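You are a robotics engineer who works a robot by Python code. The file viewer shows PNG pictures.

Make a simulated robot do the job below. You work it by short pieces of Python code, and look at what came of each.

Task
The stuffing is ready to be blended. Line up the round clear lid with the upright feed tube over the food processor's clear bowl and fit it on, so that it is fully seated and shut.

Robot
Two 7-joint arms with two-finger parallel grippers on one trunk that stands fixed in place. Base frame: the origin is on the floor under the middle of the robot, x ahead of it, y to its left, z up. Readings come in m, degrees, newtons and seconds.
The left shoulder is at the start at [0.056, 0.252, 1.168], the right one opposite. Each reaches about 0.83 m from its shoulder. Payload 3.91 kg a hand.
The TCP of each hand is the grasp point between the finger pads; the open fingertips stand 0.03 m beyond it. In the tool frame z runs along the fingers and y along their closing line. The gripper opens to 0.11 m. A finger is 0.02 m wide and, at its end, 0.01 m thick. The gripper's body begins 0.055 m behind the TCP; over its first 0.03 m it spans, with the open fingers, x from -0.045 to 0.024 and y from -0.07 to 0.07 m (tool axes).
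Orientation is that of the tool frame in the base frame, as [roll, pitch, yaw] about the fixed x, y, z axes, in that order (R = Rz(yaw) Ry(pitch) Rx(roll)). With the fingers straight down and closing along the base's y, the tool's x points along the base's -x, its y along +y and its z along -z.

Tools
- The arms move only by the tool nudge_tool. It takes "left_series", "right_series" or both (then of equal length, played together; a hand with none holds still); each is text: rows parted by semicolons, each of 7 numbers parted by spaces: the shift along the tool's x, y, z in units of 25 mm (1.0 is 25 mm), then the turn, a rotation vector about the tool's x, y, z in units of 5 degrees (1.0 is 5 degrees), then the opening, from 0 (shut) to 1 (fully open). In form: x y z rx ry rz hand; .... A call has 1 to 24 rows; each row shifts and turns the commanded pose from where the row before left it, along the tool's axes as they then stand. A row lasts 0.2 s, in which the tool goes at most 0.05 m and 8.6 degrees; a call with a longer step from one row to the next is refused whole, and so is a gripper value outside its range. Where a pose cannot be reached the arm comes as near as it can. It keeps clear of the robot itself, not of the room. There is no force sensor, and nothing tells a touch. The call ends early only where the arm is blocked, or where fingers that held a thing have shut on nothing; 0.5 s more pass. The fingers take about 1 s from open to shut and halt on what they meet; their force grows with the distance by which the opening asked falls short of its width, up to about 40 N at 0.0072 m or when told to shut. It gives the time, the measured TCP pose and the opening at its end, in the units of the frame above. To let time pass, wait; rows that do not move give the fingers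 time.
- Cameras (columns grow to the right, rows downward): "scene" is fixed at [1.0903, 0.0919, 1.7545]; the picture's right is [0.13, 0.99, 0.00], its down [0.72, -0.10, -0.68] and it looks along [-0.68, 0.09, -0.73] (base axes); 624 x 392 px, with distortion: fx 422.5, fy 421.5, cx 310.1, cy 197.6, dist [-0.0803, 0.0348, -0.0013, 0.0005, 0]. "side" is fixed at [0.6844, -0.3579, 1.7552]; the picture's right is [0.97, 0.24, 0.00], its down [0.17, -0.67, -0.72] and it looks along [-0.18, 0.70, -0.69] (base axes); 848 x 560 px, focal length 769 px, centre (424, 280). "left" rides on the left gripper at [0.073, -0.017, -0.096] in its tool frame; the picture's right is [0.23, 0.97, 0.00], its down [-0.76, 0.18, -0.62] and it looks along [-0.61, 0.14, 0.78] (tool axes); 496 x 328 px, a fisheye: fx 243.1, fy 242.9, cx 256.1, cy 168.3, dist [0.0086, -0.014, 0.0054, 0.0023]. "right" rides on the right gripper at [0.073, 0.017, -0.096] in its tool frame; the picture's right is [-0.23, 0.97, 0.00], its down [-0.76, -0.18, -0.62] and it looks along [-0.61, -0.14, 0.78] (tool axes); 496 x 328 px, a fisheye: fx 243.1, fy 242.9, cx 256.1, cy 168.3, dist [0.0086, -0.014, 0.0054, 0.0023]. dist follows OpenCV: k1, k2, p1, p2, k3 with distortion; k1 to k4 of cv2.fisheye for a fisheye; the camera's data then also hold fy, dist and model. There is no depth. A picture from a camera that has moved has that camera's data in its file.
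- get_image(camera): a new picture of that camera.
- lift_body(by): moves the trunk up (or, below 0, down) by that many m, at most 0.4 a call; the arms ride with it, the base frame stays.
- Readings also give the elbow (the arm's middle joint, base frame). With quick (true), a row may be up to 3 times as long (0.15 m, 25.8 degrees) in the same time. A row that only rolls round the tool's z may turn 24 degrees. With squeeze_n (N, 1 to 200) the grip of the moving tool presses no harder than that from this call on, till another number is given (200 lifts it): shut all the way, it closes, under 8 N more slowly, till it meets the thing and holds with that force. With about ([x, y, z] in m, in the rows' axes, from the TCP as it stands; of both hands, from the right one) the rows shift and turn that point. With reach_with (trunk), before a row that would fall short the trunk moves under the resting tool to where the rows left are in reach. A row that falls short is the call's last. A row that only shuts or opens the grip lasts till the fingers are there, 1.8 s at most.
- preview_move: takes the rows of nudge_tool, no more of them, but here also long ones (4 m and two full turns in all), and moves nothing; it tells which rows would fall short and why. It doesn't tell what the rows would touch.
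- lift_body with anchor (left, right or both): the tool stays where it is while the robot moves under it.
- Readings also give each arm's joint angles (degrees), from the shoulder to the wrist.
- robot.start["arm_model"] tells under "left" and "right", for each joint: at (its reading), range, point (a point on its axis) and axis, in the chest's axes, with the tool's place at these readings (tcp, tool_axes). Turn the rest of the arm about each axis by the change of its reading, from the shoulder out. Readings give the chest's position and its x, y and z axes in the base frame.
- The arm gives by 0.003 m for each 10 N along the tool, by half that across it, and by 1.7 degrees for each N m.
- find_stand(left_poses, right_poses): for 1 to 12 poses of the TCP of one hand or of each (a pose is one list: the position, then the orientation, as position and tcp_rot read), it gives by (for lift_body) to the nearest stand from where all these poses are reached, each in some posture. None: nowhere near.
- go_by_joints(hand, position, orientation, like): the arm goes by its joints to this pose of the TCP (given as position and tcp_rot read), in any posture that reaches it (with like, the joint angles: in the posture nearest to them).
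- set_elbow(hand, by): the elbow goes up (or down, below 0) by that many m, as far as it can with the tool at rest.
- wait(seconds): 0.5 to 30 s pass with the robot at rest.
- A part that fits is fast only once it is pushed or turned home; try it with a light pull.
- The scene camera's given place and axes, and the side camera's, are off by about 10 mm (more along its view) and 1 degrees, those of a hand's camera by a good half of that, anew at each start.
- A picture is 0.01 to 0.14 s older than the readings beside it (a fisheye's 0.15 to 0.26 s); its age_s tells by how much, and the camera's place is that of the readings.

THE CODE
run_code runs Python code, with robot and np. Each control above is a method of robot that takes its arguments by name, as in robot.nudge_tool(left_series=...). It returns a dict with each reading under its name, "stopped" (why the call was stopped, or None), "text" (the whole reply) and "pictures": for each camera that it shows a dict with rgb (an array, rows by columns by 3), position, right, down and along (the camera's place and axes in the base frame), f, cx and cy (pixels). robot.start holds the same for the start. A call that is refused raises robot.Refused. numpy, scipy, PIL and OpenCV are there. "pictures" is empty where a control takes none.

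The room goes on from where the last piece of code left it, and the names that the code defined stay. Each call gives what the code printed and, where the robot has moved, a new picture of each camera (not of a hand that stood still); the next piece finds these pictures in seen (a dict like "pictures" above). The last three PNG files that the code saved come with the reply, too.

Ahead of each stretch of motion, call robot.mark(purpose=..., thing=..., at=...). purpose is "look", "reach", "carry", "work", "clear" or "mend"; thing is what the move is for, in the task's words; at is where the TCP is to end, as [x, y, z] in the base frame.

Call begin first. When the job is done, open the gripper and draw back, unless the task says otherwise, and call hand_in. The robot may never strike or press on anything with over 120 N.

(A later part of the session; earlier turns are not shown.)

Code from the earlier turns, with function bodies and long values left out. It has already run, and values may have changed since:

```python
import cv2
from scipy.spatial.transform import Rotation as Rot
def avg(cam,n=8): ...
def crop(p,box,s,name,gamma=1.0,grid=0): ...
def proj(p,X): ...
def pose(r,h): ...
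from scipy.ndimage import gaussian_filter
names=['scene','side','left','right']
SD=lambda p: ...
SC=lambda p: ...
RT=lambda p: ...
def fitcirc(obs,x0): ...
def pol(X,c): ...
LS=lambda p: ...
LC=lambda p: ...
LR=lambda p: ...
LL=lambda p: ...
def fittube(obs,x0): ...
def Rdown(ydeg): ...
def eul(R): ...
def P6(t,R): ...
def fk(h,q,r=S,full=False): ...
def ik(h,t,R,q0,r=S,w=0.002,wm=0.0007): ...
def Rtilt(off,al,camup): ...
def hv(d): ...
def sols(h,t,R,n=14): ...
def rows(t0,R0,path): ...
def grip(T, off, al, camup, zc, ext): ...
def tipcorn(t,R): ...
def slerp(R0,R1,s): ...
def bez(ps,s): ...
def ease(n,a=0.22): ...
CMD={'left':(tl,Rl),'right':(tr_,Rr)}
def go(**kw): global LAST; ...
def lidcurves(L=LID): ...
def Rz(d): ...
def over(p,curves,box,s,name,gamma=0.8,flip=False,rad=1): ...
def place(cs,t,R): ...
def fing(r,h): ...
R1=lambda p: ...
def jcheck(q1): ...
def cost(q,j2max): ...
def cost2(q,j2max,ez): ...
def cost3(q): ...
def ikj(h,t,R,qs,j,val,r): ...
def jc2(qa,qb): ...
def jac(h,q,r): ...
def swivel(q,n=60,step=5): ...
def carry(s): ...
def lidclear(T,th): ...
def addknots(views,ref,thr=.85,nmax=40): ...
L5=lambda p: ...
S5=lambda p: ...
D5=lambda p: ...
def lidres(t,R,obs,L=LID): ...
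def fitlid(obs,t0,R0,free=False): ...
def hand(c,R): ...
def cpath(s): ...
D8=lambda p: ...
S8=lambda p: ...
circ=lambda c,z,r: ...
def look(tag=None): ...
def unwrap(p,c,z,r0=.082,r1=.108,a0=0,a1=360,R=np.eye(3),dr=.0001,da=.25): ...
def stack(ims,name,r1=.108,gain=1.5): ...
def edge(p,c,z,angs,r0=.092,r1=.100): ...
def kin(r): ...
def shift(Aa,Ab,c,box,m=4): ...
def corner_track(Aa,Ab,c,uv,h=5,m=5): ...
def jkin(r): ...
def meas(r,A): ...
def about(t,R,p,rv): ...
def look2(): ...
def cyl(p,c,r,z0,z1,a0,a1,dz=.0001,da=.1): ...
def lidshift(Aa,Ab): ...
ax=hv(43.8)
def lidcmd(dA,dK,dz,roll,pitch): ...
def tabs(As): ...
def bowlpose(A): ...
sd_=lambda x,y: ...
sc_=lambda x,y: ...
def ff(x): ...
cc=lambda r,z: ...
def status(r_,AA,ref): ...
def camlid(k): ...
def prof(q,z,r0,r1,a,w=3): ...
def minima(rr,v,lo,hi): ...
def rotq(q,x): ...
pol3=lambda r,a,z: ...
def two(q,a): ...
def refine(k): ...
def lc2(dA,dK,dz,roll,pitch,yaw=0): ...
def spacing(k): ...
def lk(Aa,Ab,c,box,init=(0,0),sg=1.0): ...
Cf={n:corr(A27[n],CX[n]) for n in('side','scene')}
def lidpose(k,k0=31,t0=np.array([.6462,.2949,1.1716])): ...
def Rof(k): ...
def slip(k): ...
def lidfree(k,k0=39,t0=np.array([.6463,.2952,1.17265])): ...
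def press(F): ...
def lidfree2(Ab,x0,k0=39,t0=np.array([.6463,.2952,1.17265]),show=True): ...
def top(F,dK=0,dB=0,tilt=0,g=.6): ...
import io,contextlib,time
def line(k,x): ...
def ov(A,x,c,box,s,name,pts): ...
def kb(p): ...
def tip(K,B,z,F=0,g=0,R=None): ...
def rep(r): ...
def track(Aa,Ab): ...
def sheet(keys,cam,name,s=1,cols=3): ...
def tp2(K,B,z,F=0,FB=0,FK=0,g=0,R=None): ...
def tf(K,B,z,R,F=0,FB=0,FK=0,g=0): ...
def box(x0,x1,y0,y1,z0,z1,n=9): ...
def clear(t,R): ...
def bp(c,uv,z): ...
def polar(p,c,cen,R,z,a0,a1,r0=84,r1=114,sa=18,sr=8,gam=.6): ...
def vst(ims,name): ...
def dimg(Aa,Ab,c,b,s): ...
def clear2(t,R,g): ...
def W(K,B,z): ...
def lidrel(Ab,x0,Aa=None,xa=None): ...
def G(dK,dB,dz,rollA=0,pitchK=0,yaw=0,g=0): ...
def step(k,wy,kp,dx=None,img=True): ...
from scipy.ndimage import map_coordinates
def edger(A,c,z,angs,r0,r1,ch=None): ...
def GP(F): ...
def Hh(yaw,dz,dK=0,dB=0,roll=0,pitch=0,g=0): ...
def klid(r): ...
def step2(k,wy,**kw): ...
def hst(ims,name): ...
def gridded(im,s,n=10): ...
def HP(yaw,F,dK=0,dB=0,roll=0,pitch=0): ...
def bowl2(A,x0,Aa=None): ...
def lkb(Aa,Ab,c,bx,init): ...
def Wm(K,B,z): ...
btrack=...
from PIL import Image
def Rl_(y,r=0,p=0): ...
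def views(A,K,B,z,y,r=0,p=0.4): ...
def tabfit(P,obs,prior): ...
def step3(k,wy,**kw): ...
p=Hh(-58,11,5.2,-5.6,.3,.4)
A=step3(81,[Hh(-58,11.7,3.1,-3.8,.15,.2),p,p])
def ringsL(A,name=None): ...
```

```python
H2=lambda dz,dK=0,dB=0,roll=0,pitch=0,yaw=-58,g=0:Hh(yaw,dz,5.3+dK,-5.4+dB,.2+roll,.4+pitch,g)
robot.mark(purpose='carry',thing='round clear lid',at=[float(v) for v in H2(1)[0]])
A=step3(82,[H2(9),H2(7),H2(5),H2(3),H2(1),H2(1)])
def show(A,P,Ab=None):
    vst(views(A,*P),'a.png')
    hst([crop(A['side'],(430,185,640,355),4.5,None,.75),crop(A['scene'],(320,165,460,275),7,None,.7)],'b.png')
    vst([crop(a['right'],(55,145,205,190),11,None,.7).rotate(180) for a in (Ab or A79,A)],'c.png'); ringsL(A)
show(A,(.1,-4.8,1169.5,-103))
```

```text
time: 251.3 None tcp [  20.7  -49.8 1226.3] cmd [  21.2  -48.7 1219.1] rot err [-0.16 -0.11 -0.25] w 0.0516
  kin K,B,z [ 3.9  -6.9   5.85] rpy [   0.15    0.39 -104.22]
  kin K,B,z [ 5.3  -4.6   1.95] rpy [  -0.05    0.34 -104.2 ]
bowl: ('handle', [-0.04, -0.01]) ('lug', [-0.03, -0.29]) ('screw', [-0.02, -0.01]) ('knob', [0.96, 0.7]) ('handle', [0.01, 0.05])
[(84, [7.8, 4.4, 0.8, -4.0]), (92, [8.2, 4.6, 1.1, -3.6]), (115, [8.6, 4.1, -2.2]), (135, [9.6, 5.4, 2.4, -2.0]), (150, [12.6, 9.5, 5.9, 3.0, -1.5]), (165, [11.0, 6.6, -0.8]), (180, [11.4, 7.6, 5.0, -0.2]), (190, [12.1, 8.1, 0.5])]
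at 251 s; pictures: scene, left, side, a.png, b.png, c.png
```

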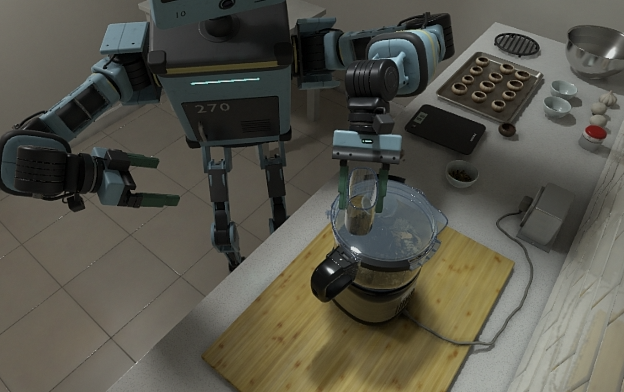

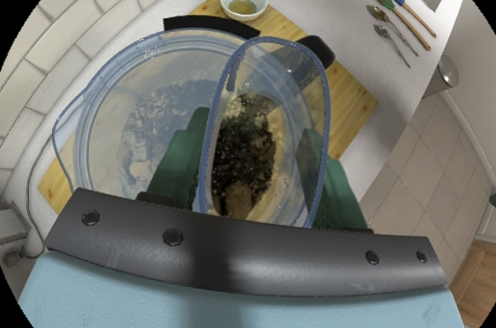

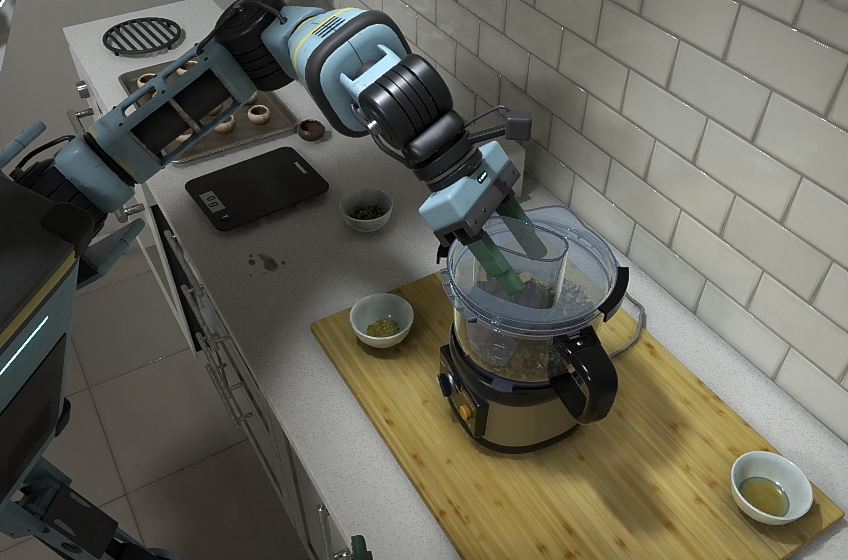

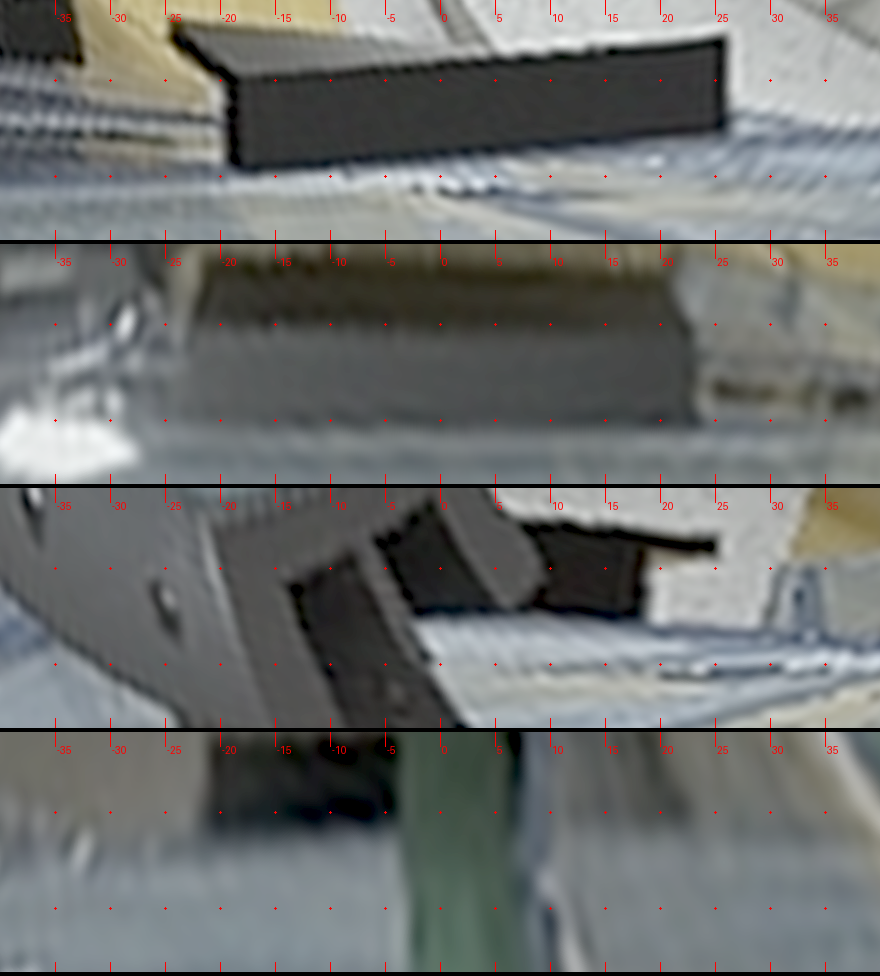

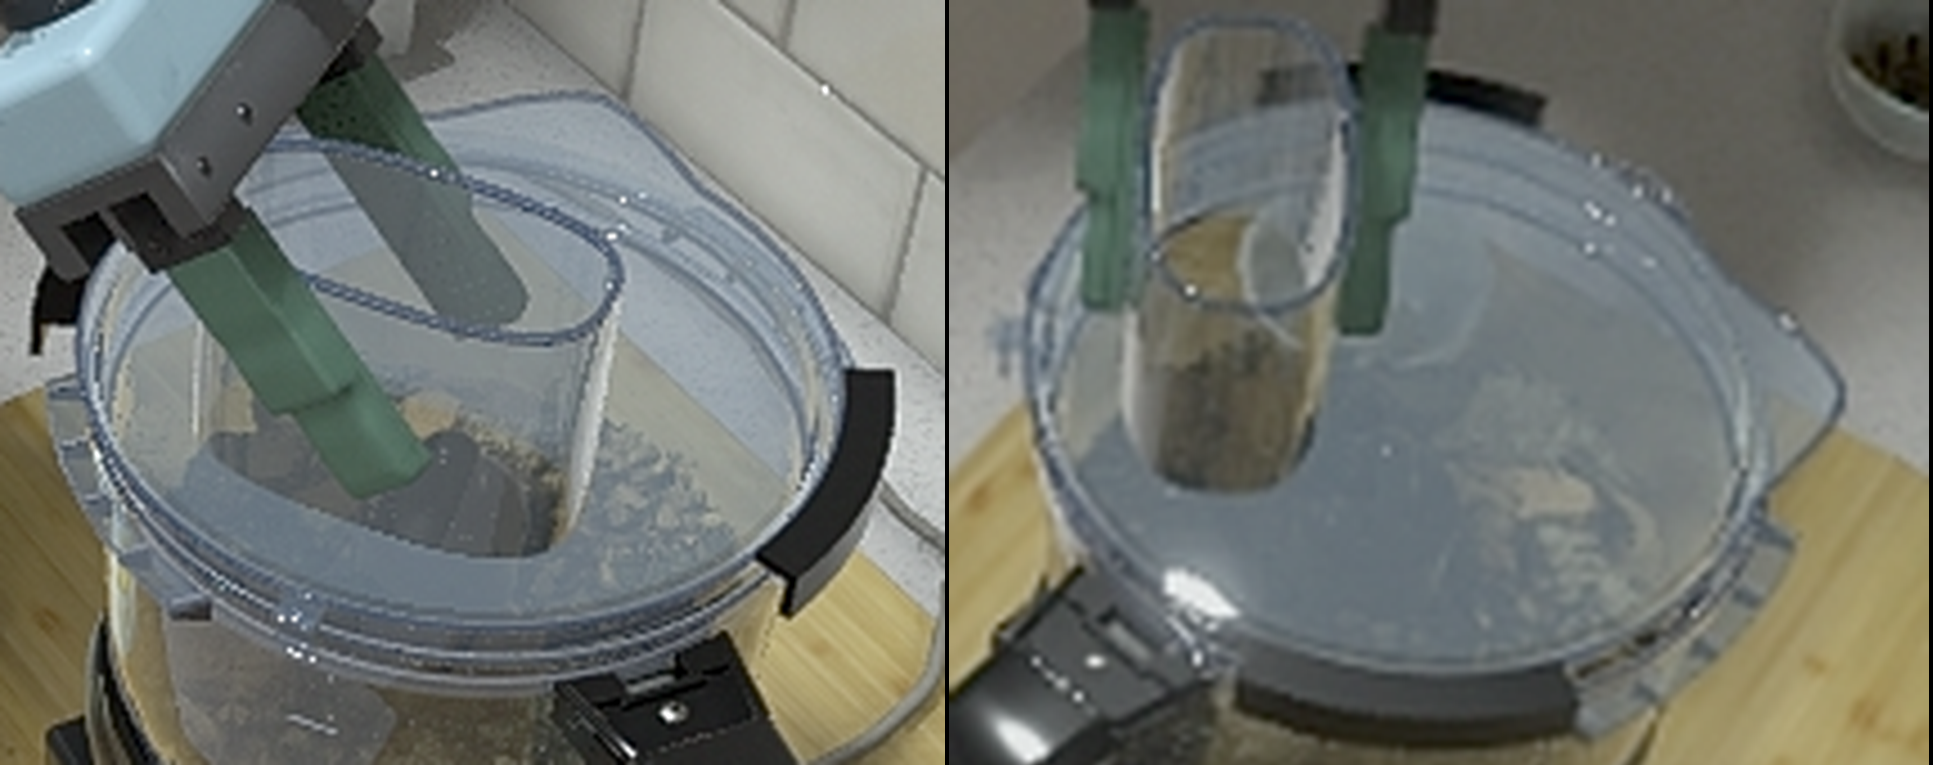

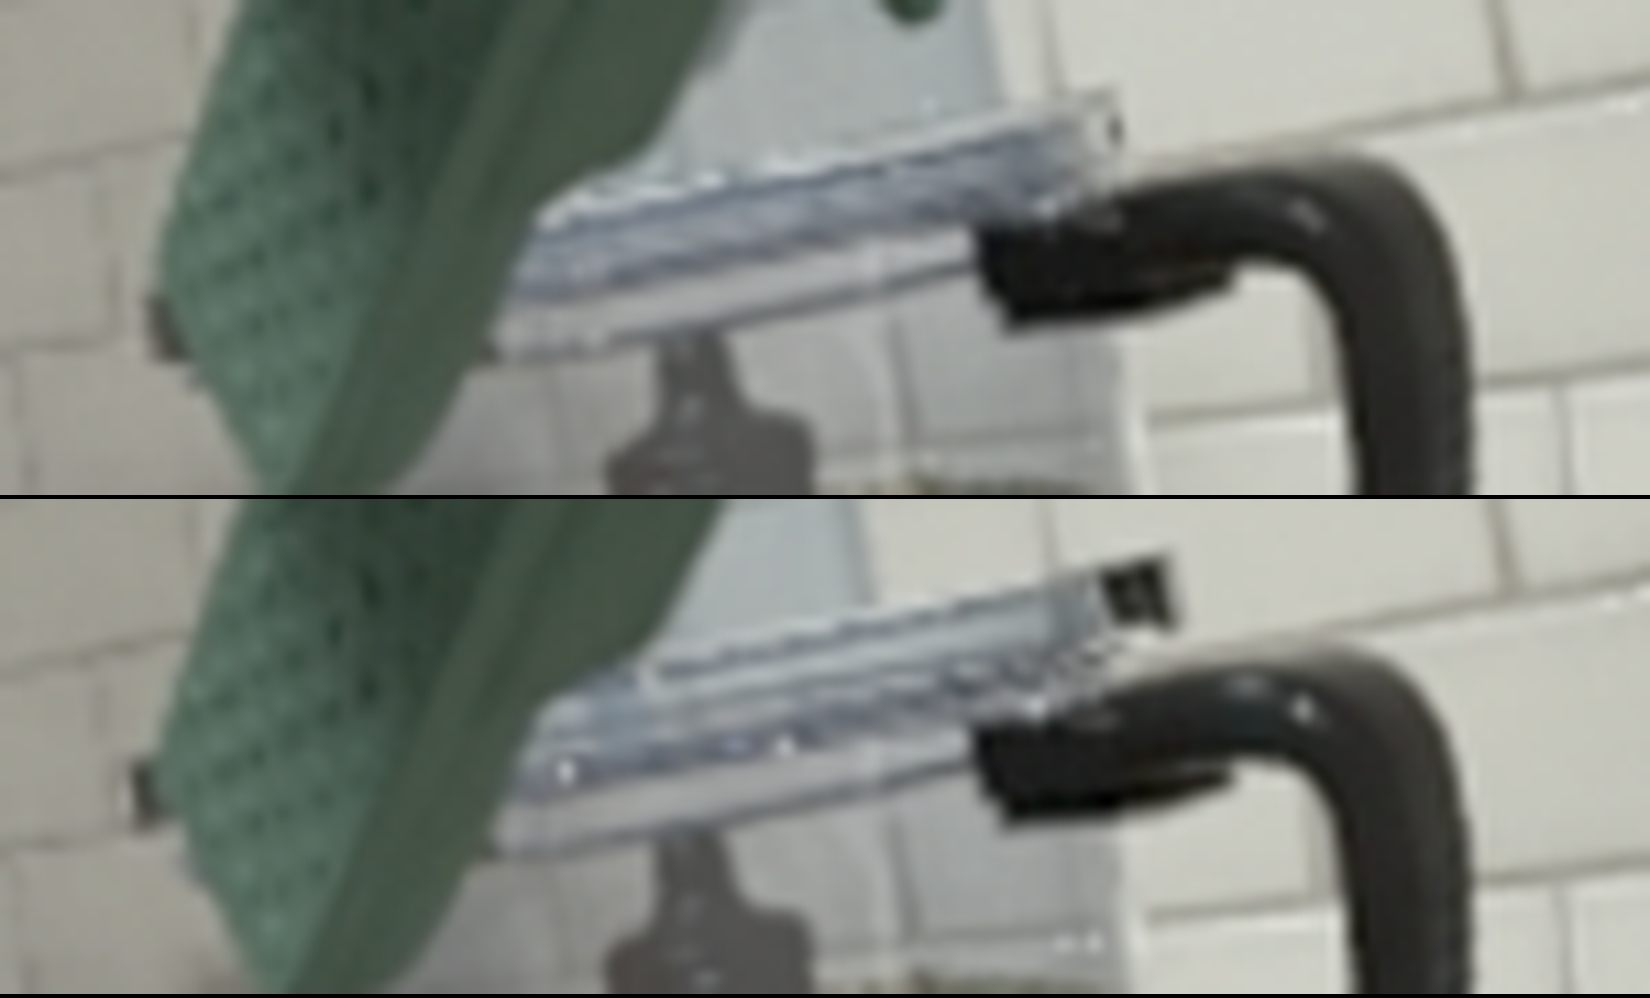

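```python
def tabauto(A,P,prior,sel=None,it=3):
    P=np.array(P,float); pan=[('side',90),('scene',90),('side',-90),('scene',-90)]
    sel=sel or [(0,'o',5),(0,'o',17),(0,'i',-17),(0,'i',0),(0,'i',17),(0,'e',-1),(0,'e',1),(1,'i',-15),(1,'i',15),(1,'o',-12),(1,'o',12),(1,'e',1),(2,'o',17),(2,'i',16),(2,'e',1),(3,'o',-14),(3,'i',-14),(3,'e',-1)]
    for n in range(it):
        cen=Wm(*P[:3]); R=Rl_(*P[3:]); obs=[]
        for i,kind,a in sel:
            c,a0=pan[i]; im=gaussian_filter(A[c]['flt'].mean(2),.5); s=np.linspace(-3.5,3.5,141)
            if kind=='e': An,Rr=np.meshgrid(a*22.2+np.degrees(s/101),np.linspace(98,103,12))
            else: r0=95.8 if kind=='i' else 107.6; Rr,An=np.meshgrid(r0+s,np.linspace(a-3,a+3,20))
            X=np.stack([Rr*np.cos(np.radians(a0+An)),Rr*np.sin(np.radians(a0+An)),0*An],-1).reshape(-1,3)@R.T+cen; uv=proj(Cf[c],X/1000)
            x0,y0=(uv.min(0)-8).astype(int); x1,y1=(uv.max(0)+9).astype(int)
            pr=map_coordinates(im[y0:y1,x0:x1],[uv[:,1]-y0,uv[:,0]-x0],order=3).reshape(An.shape).mean(0); g=np.abs(np.gradient(gaussian_filter(pr,6))); e=s[np.argmax(g)]
            obs.append((i,kind,a,(a*22.2+np.degrees(e/101)+40)*11 if kind=='e' else (114-r0-e)*8))
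        with contextlib.redirect_stdout(io.StringIO()) as f: P=tabfit(P,obs,prior)
    print(f.getvalue().strip()); return P
P81=tabauto(A81,(0,-5.3,1179.3,-103,.2,.4),(1180,.1,.3)); P82=tabauto(A82,(0,-5.5,1176.3,-103,.1,.4),(1176.6,.1,.3))
selk=[(0,'o',-15),(0,'o',17),(0,'i',-17),(0,'i',2),(0,'e',-1),(1,'i',-15),(1,'i',15),(1,'o',17),(1,'e',1),(1,'e',-1),(2,'o',-17),(2,'i',-16),(2,'i',16),(2,'e',1),(2,'e',-1)]
P79=tabauto(A79,(.1,-4,1172.5,-59.3,0,.4),(1172.65,0,.4),selk)
P77=tabauto(A77,(-.3,0,1172.65,-46.1,0,.4),(1172.65,0,.4),[s for s in selk if s!=(0,'i',2) and s!=(0,'o',17)])
vst(views(A82,*P82),'a.png'); vst([ringsL(a) for a in (A81,A82,A79)],'b.png')
```

```text
K,B,z,yaw,roll,pitch [  -0.26   -5.22 1178.96 -103.22    0.53    0.89] rms 0.49
K,B,z,yaw,roll,pitch [   0.32   -5.76 1175.79 -103.32    0.5     0.83] rms 0.48
K,B,z,yaw,roll,pitch [   0.73   -4.3  1173.04  -59.09   -0.53    0.9 ] rms 0.49
K,B,z,yaw,roll,pitch [  -0.71    0.39 1172.95  -46.28   -0.24    0.56] rms 0.45
[(84, [4.8, -0.6, -5.5]), (92, [4.8, -0.8, -5.4]), (115, [12.8, 8.4, 5.2, -0.2, -5.0]), (135, [12.1, 5.6, -0.5, -5.0]), (150, [13.1, 5.9, 0.0, -4.6]), (165, [6.6, 0.5, -4.1]), (180, [7.5, 1.1, -3.5]), (190, [8.1, 1.9, -2.9])]
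[(84, [7.8, 4.4, 0.8, -4.0]), (92, [8.2, 4.6, 1.1, -3.6]), (115, [8.6, 4.1, -2.2]), (135, [9.6, 5.4, 2.4, -2.0]), (150, [12.6, 9.5, 5.9, 3.0, -1.5]), (165, [11.0, 6.6, -0.8]), (180, [11.4, 7.6, 5.0, -0.2]), (190, [12.1, 8.1, 0.5])]
[(84, [11.6, 9.5, 4.0, -1.2]), (92, [10.1, 4.8, -2.0]), (115, [10.1, 5.1, -2.0]), (135, [10.2, 5.5, -1.8]), (150, [10.6, 6.0, -1.2]), (165, [6.6, 3.5, -0.6]), (180, [7.6, 0.2]), (190, [14.9, 8.0, 1.0])]
at 251 s; pictures: a.png, b.png
```

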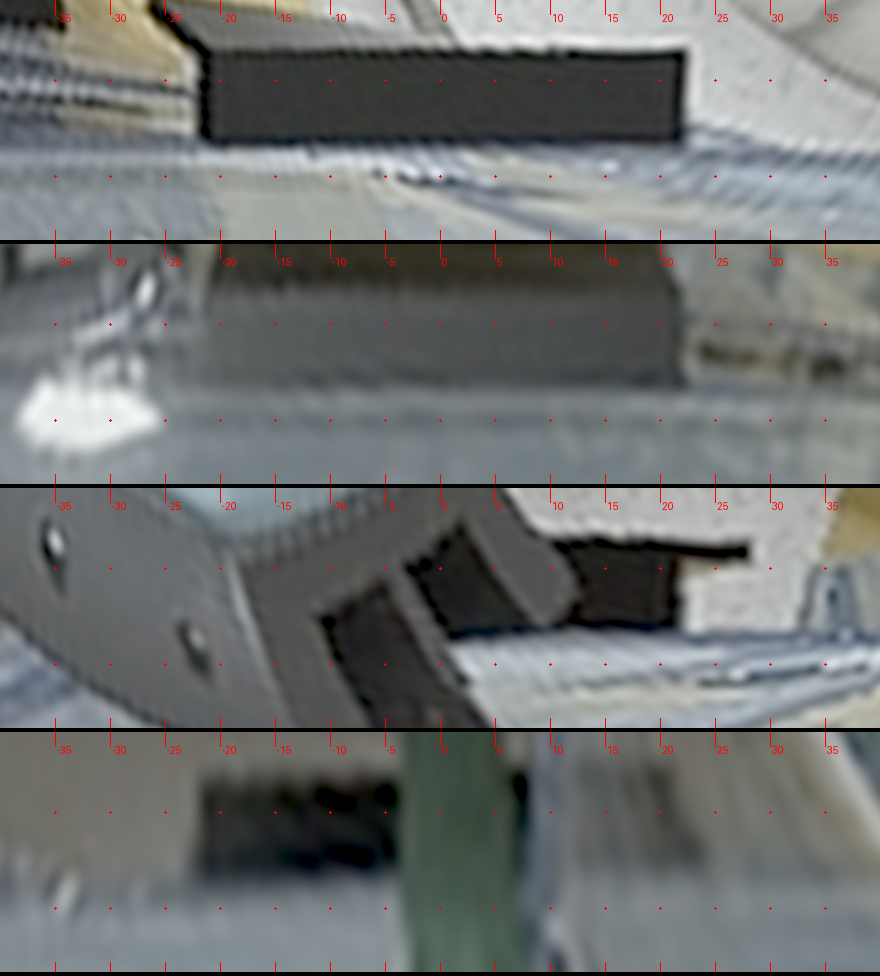

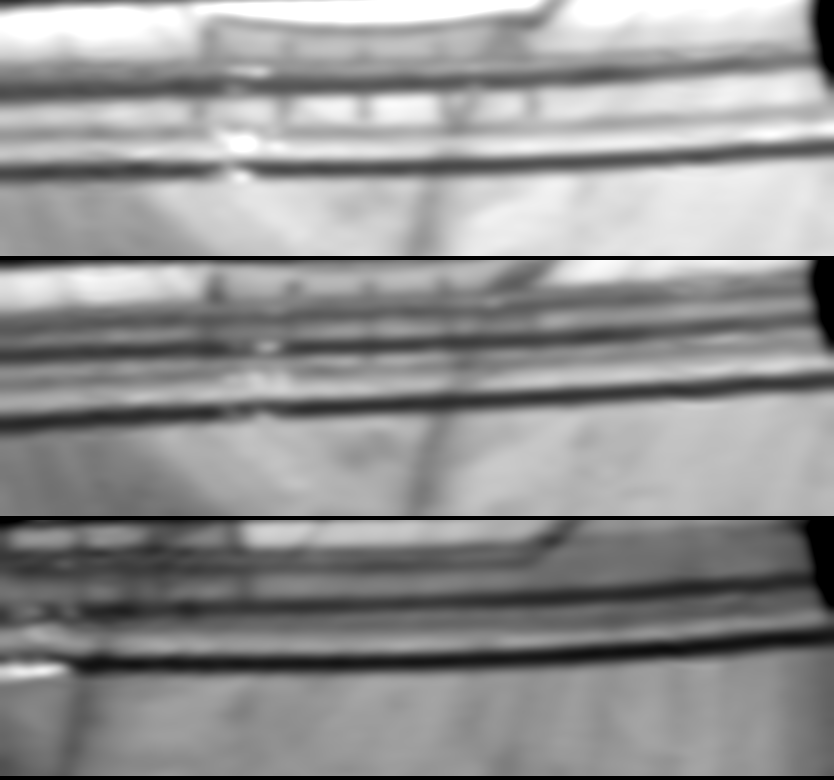

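```python
H3=lambda dz,dK=0,dB=0,roll=0,pitch=0,yaw=-58,g=0:H2(dz,dK-.3,dB+1.4,roll,pitch,yaw,g)
robot.mark(purpose='mend',thing='round clear lid',at=[float(v) for v in H3(2)[0]])
A=step3(83,[H2(5),H2(8.5,-.1,.3),H3(8.5),H3(8),H3(6),H3(4),H3(2),H3(2)])
z=x83[2]-x82[2]+P82[2]; P83=tabauto(A,(0,-4.5,z,-103.3,.3,.6),(z,.1,.3)); show(A,P83)
```

```text
time: 253.1 None tcp [  20.4  -47.6 1220.1] cmd [  20.9  -47.3 1220.1] rot err [-0.23 -0.09 -0.21] w 0.0516
  kin K,B,z [ 3.6  -4.8  -0.35] rpy [   0.15    0.32 -104.19]
  kin K,B,z [ 5.4  -3.1  -2.15] rpy [   0.1     0.34 -104.16]
bowl: ('handle', [0.01, -0.01]) ('lug', [-0.06, -0.24]) ('screw', [-0.01, -0.01]) ('knob', [1.26, 1.23]) ('handle', [0.02, 0.04])
K,B,z,yaw,roll,pitch [  -0.12   -3.68 1169.88 -103.18    0.46    0.87] rms 0.48
[(84, [9.9, 4.2, -2.2]), (92, [10.4, 4.6, -2.0]), (115, [10.6, 4.2, -1.1]), (135, [11.2, 5.4, -0.8]), (150, [13.5, 11.1, 5.8, -0.2, -4.4]), (165, [12.8, 6.5, 0.5]), (180, [13.6, 7.5, 1.6]), (190, [14.4, 8.0, 2.1])]
at 253 s; pictures: scene, left, side, a.png, b.png, c.png
```

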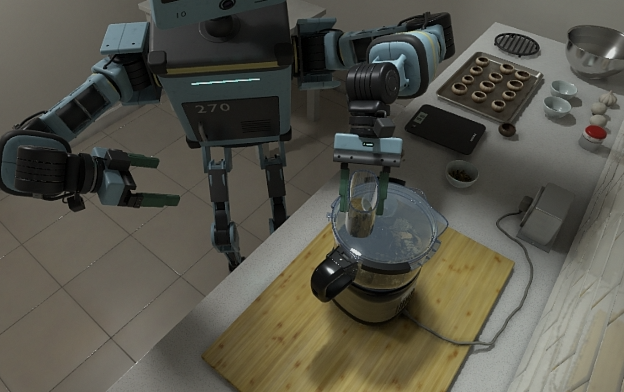

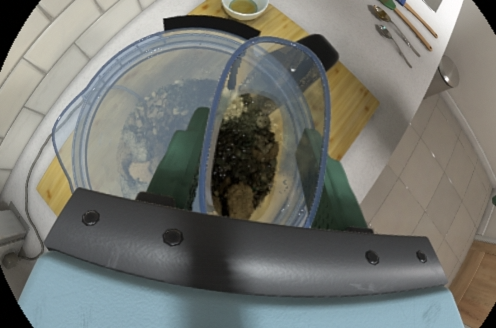

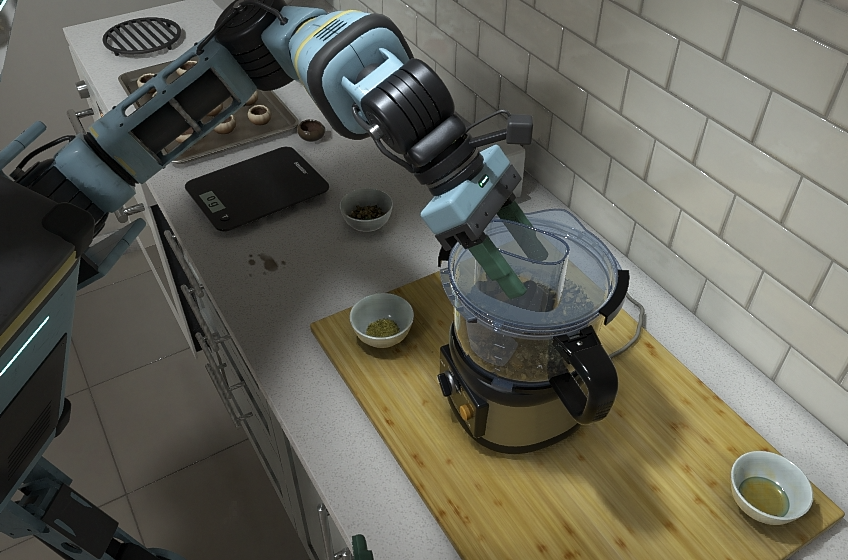

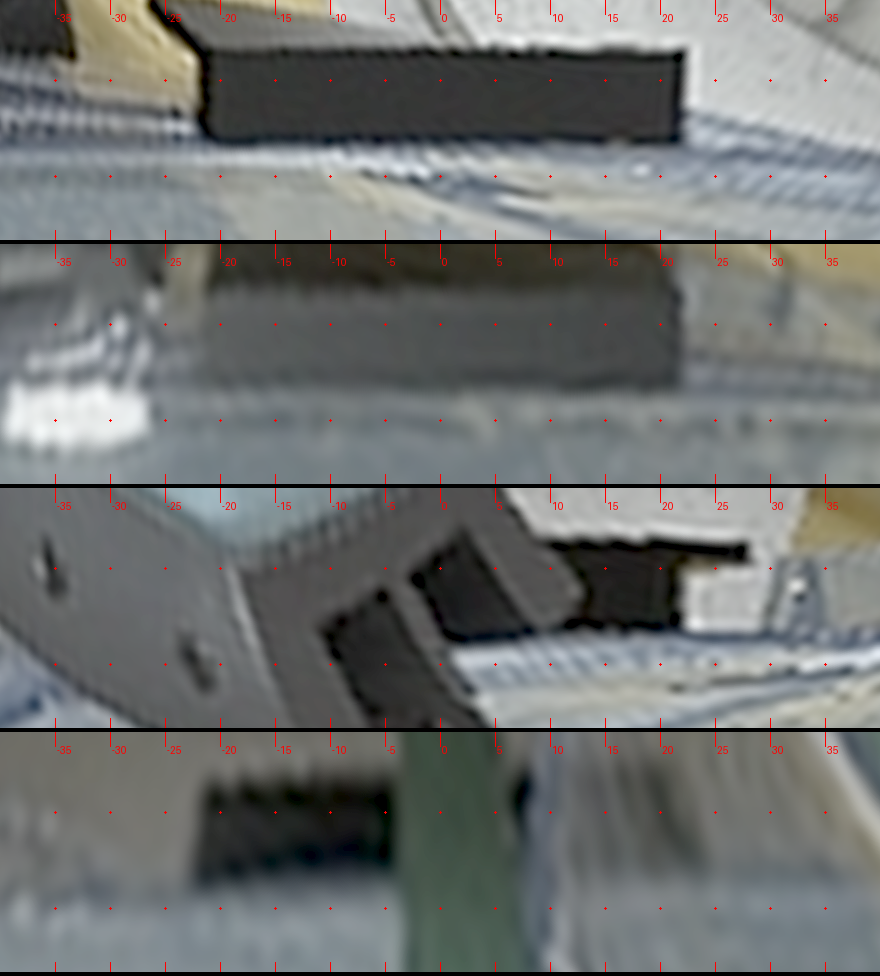

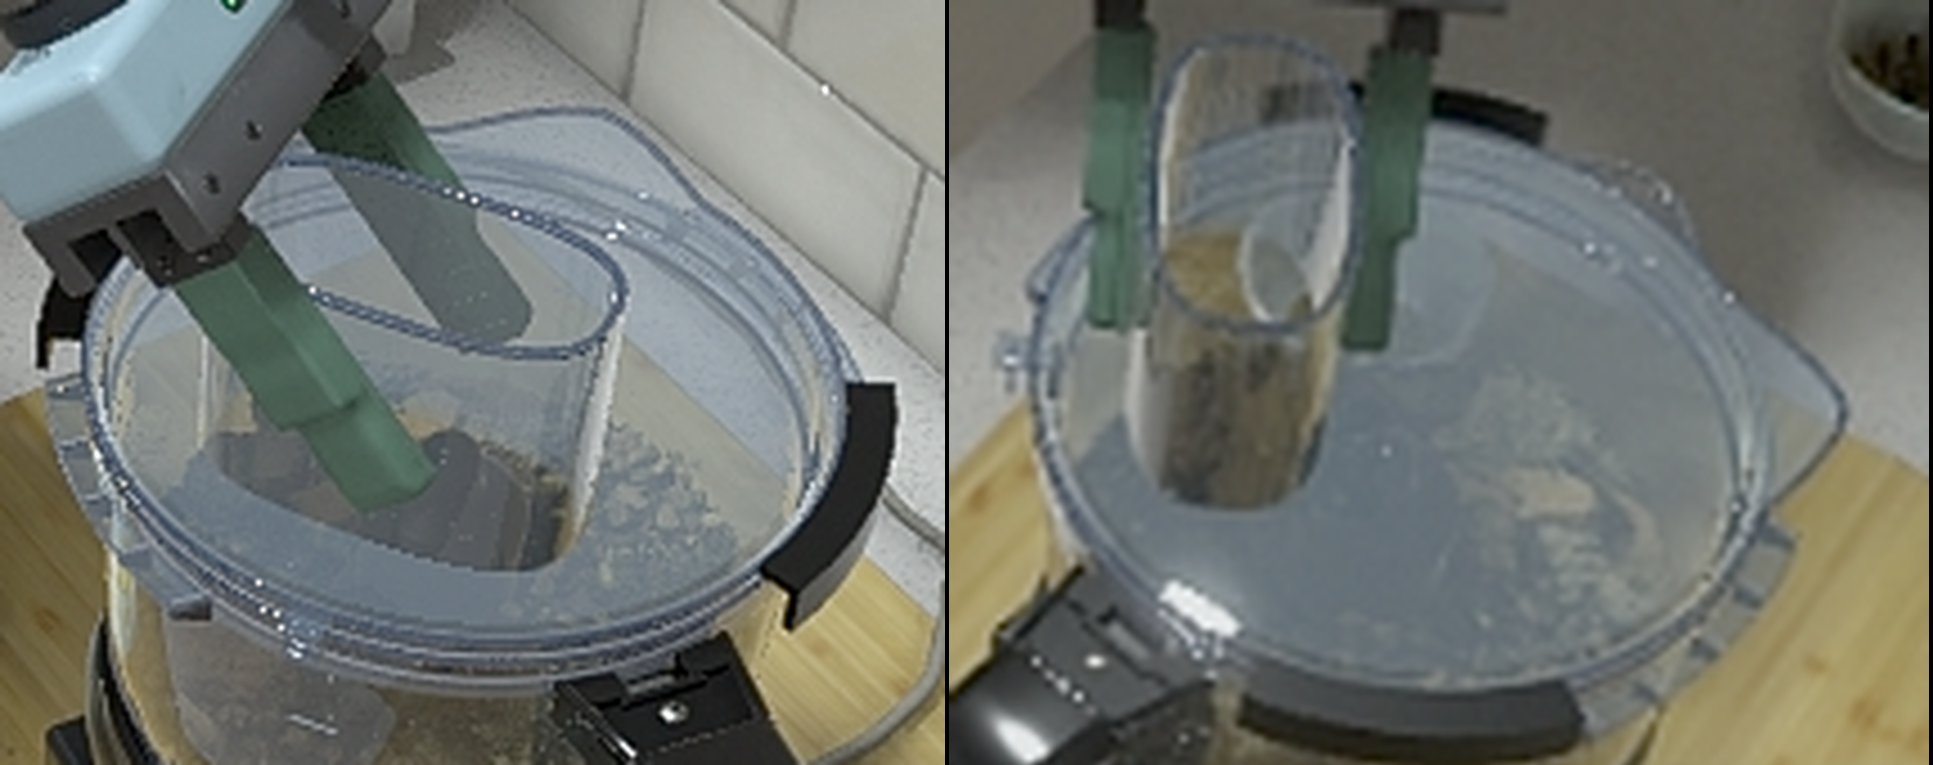

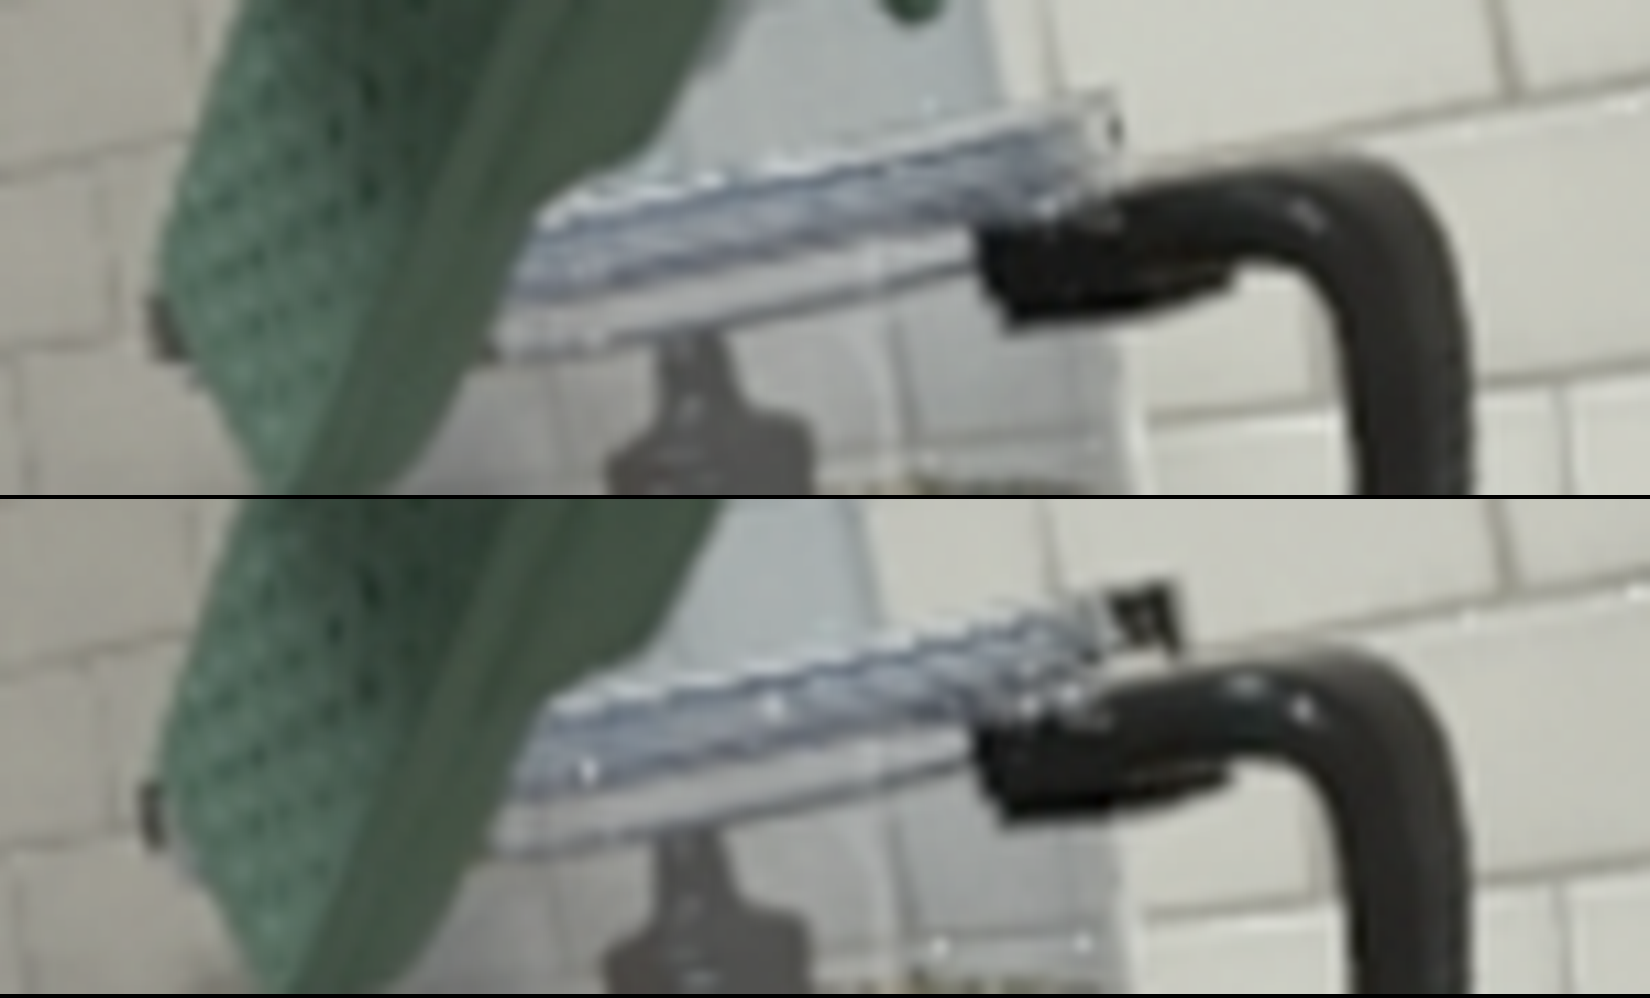

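```python
def P3(F,dK=0,dB=0,roll=0,pitch=0,yaw=-58):
    t,R,g=H3(-1.2-.24*F,dK,dB-.3,roll,pitch-.008*F,yaw); return (t+Rz(yaw)@ax*.03*F/1000,R,g)
robot.mark(purpose='work',thing='round clear lid',at=[float(v) for v in P3(45)[0]])
A=step3(84,[P3(0),P3(12),P3(24),P3(36),P3(45),P3(45),P3(45)])
z=x84[2]-x83[2]+P83[2]; P84=tabauto(A,(0,-4.2,z,-103.3,.3,.6),(z,.1,.3)); show(A,P84,A83)
```

```text
time: 254.5 None tcp [  21.2  -47.2 1216.1] cmd [  21.9  -46.6 1206.4] rot err [ 0.41 -0.56 -0.18] w 0.0516
  kin K,B,z [ 4.4  -4.   -4.05] rpy [   0.45    0.7  -104.16]
  kin K,B,z [ 5.6  -1.4  -7.35] rpy [   0.38    0.7  -104.13]
bowl: ('handle', [-0.02, 0.0]) ('lug', [-0.01, -0.23]) ('screw', [0.0, 0.0]) ('knob', [1.14, 2.9]) ('handle', [-0.0, 0.01])
K,B,z,yaw,roll,pitch [  -0.07   -3.18 1165.33 -103.22    0.76    1.2 ] rms 0.45
[(84, [12.5, 4.4, 0.2]), (92, [13.0, 4.6, 0.5]), (115, [13.0, 4.9, 0.5]), (135, [13.5, 5.4, 1.4]), (150, [13.6, 6.4, 2.0, -3.9]), (165, [15.1, 6.8, 2.8, -5.0]), (180, [7.6, 3.6]), (190, [8.2, 4.6])]
at 255 s; pictures: scene, left, side, a.png, b.png, c.png
```

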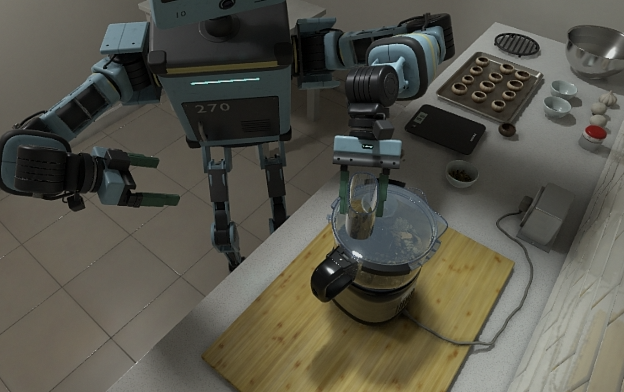

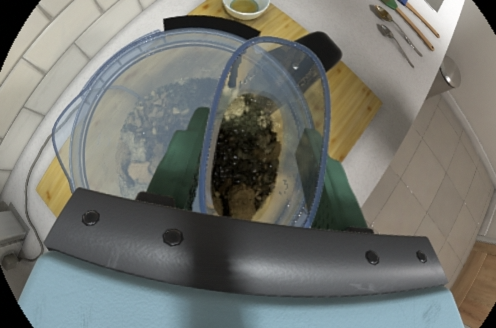

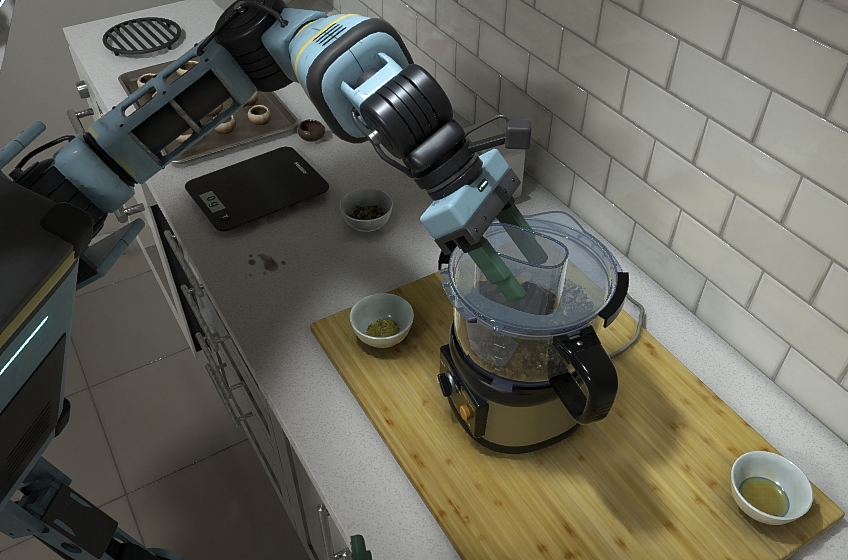

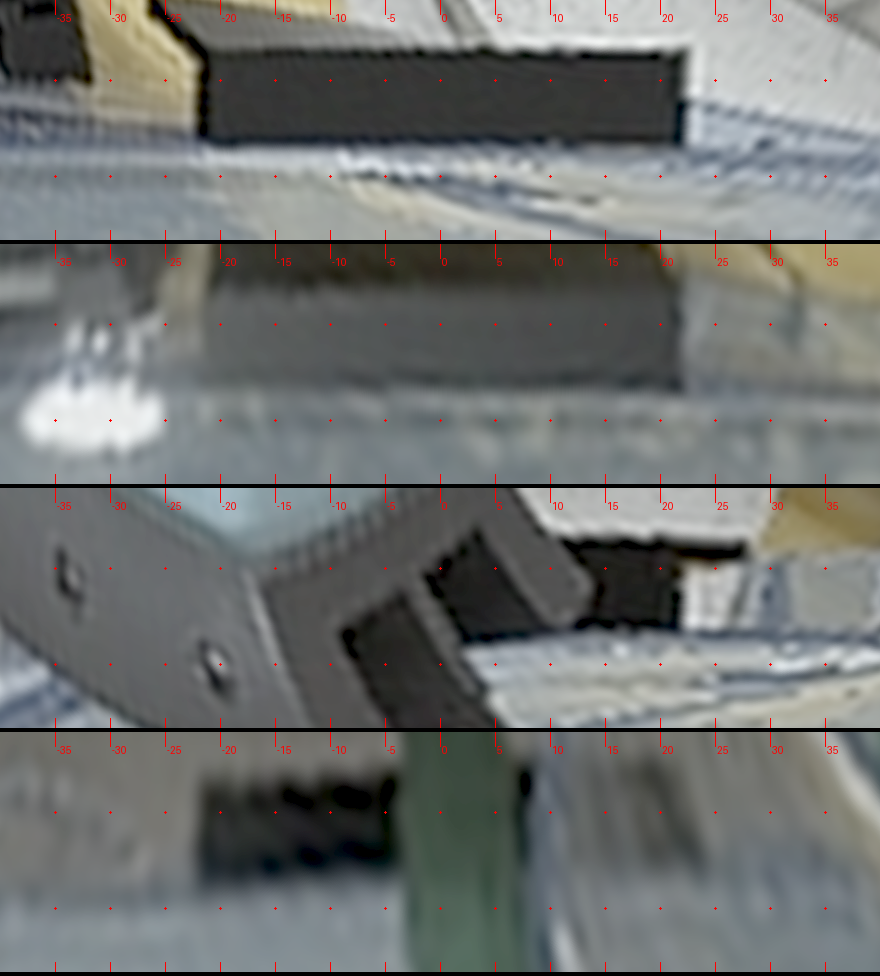

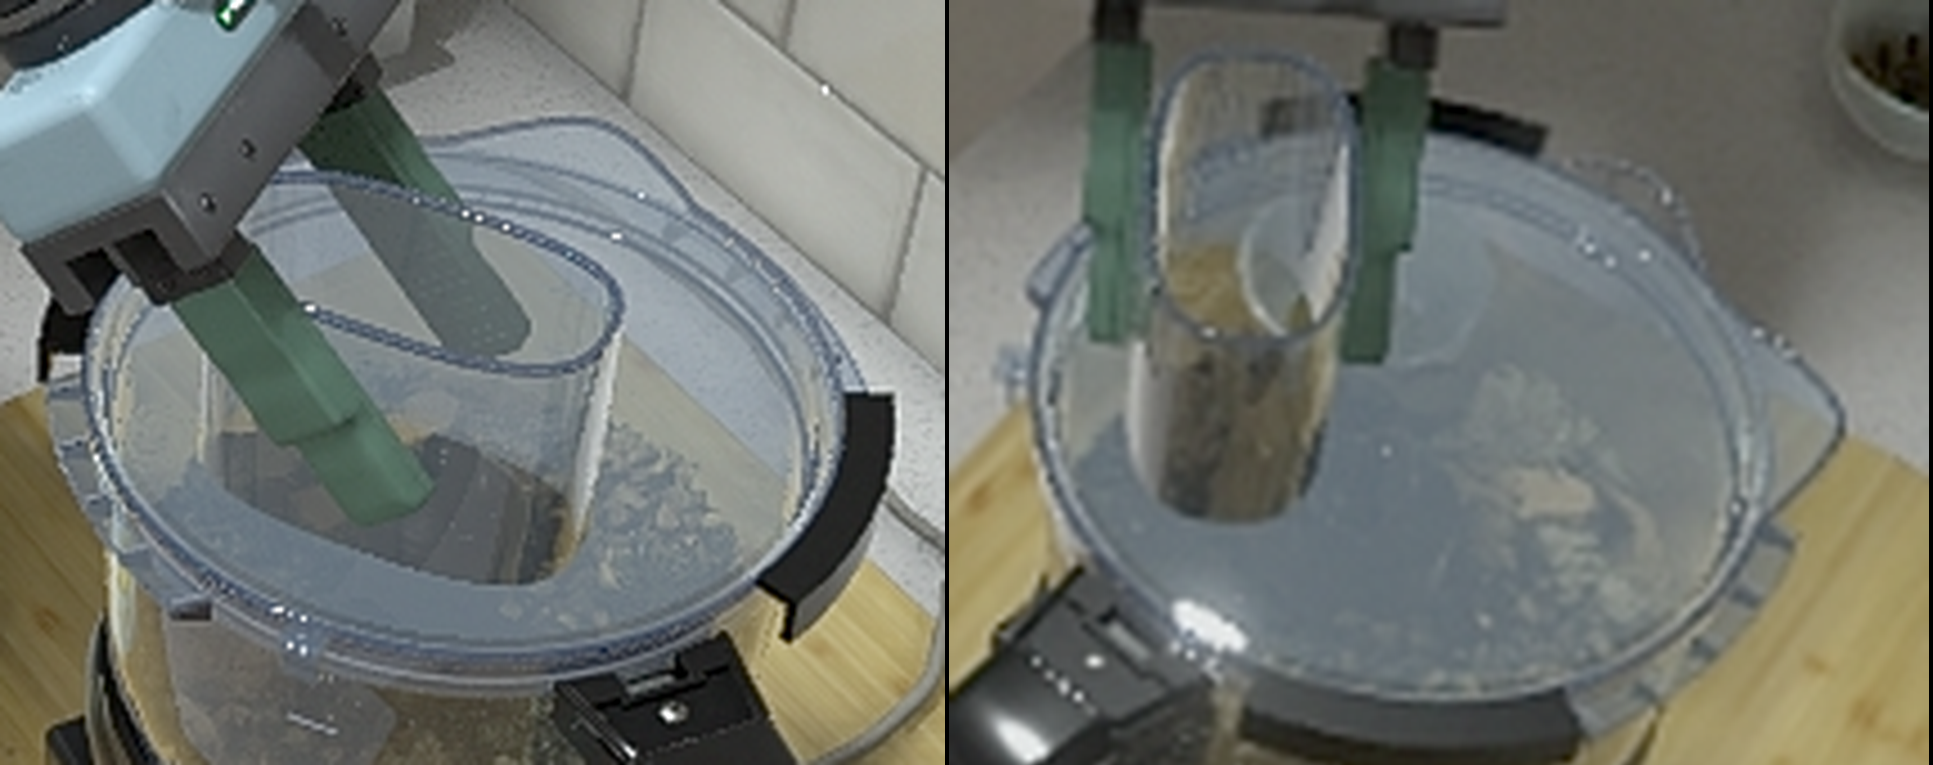

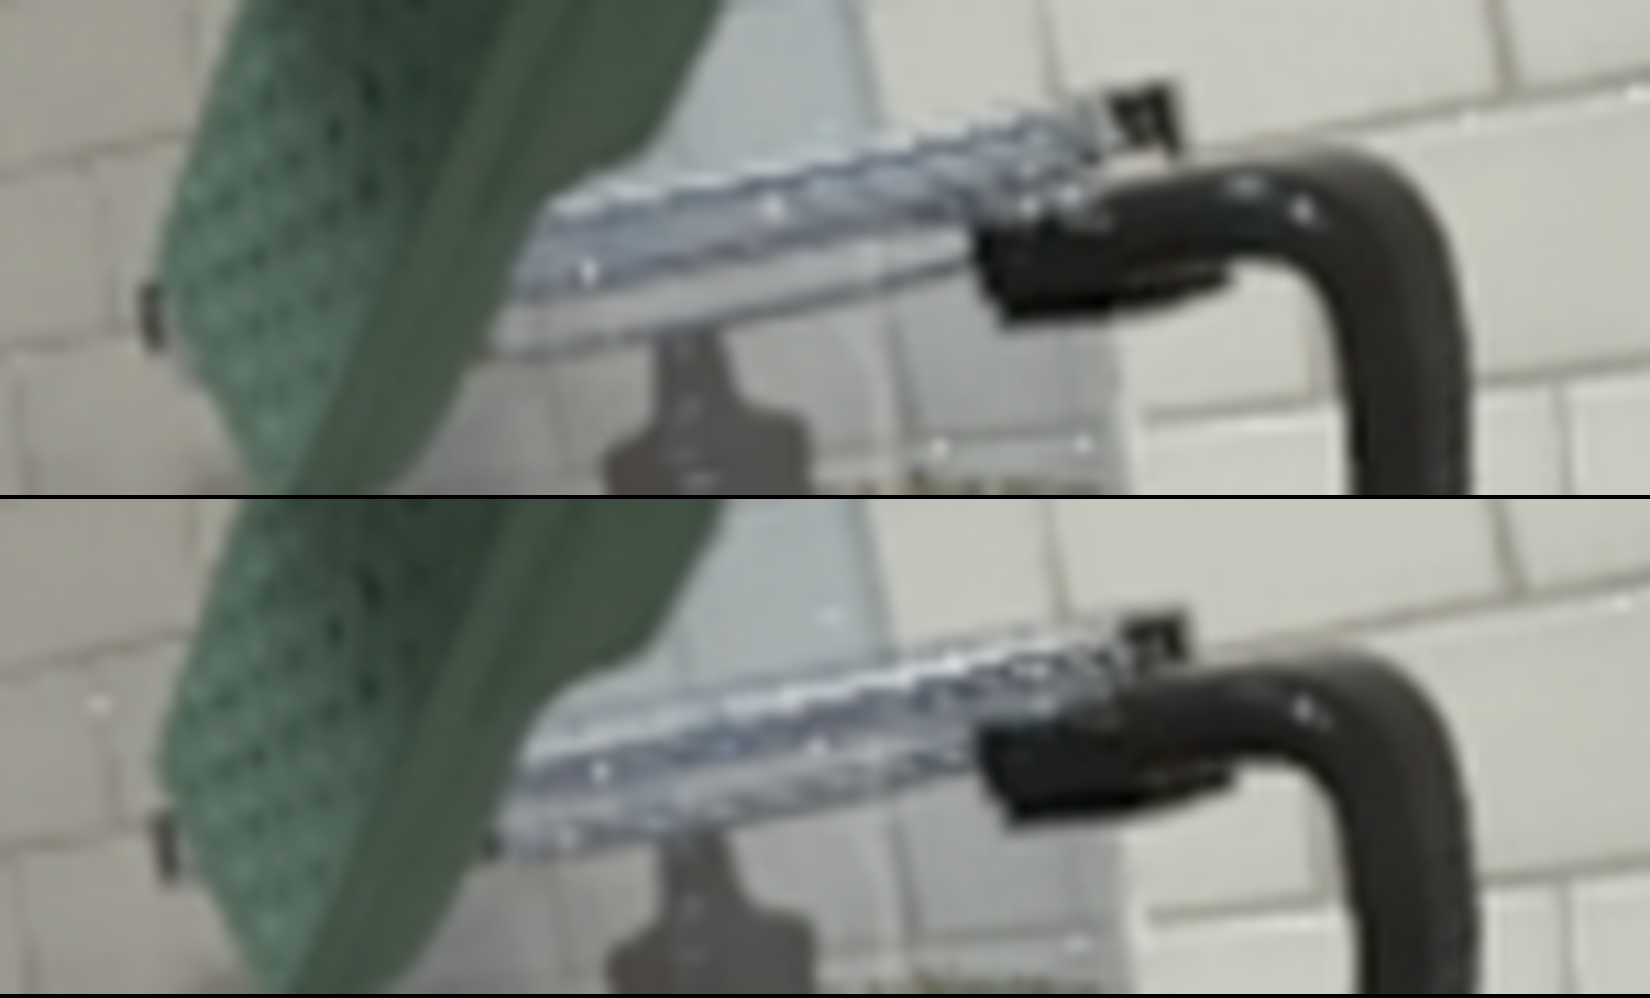

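```python
robot.mark(purpose='work',thing='round clear lid',at=[float(v) for v in H3(2.5)[0]])
A=step3(85,[P3(30),P3(15),P3(0),H3(1,0,-.3),H3(2.5,0,-.3),H3(2.5,0,-.3)])
z=x85[2]-x83[2]+P83[2]; P85=tabauto(A,(0,-4.2,z,-103.3,.3,.6),(z,.1,.3)); show(A,P85,A84)
```

```text
time: 256.9 None tcp [  22.1  -46.9 1220.1] cmd [  20.9  -47.6 1220.6] rot err [-0.31 -0.07 -0.18] w 0.0516
  kin K,B,z [ 5.3  -4.1  -0.45] rpy [   0.15    0.24 -104.16]
  kin K,B,z [ 5.8  -2.5  -1.65] rpy [   0.24    0.27 -104.13]
bowl: ('handle', [0.26, 0.14]) ('lug', [0.05, 0.06]) ('screw', [0.25, 0.15]) ('knob', [1.62, 1.28]) ('handle', [-0.11, 0.22])
K,B,z,yaw,roll,pitch [   0.69   -3.4  1170.39 -103.22    0.41    1.04] rms 0.47
[(84, [9.8, 4.0, -2.5]), (92, [10.2, 4.4, -2.2]), (115, [10.2, 4.8, -1.6]), (135, [10.9, 5.2, -1.0]), (150, [11.1, 6.5, -0.4]), (165, [12.8, 6.4, 0.4]), (180, [13.5, 7.5, 1.6]), (190, [14.5, 8.1, 2.2])]
at 258 s; pictures: scene, left, side, a.png, b.png, c.png
```

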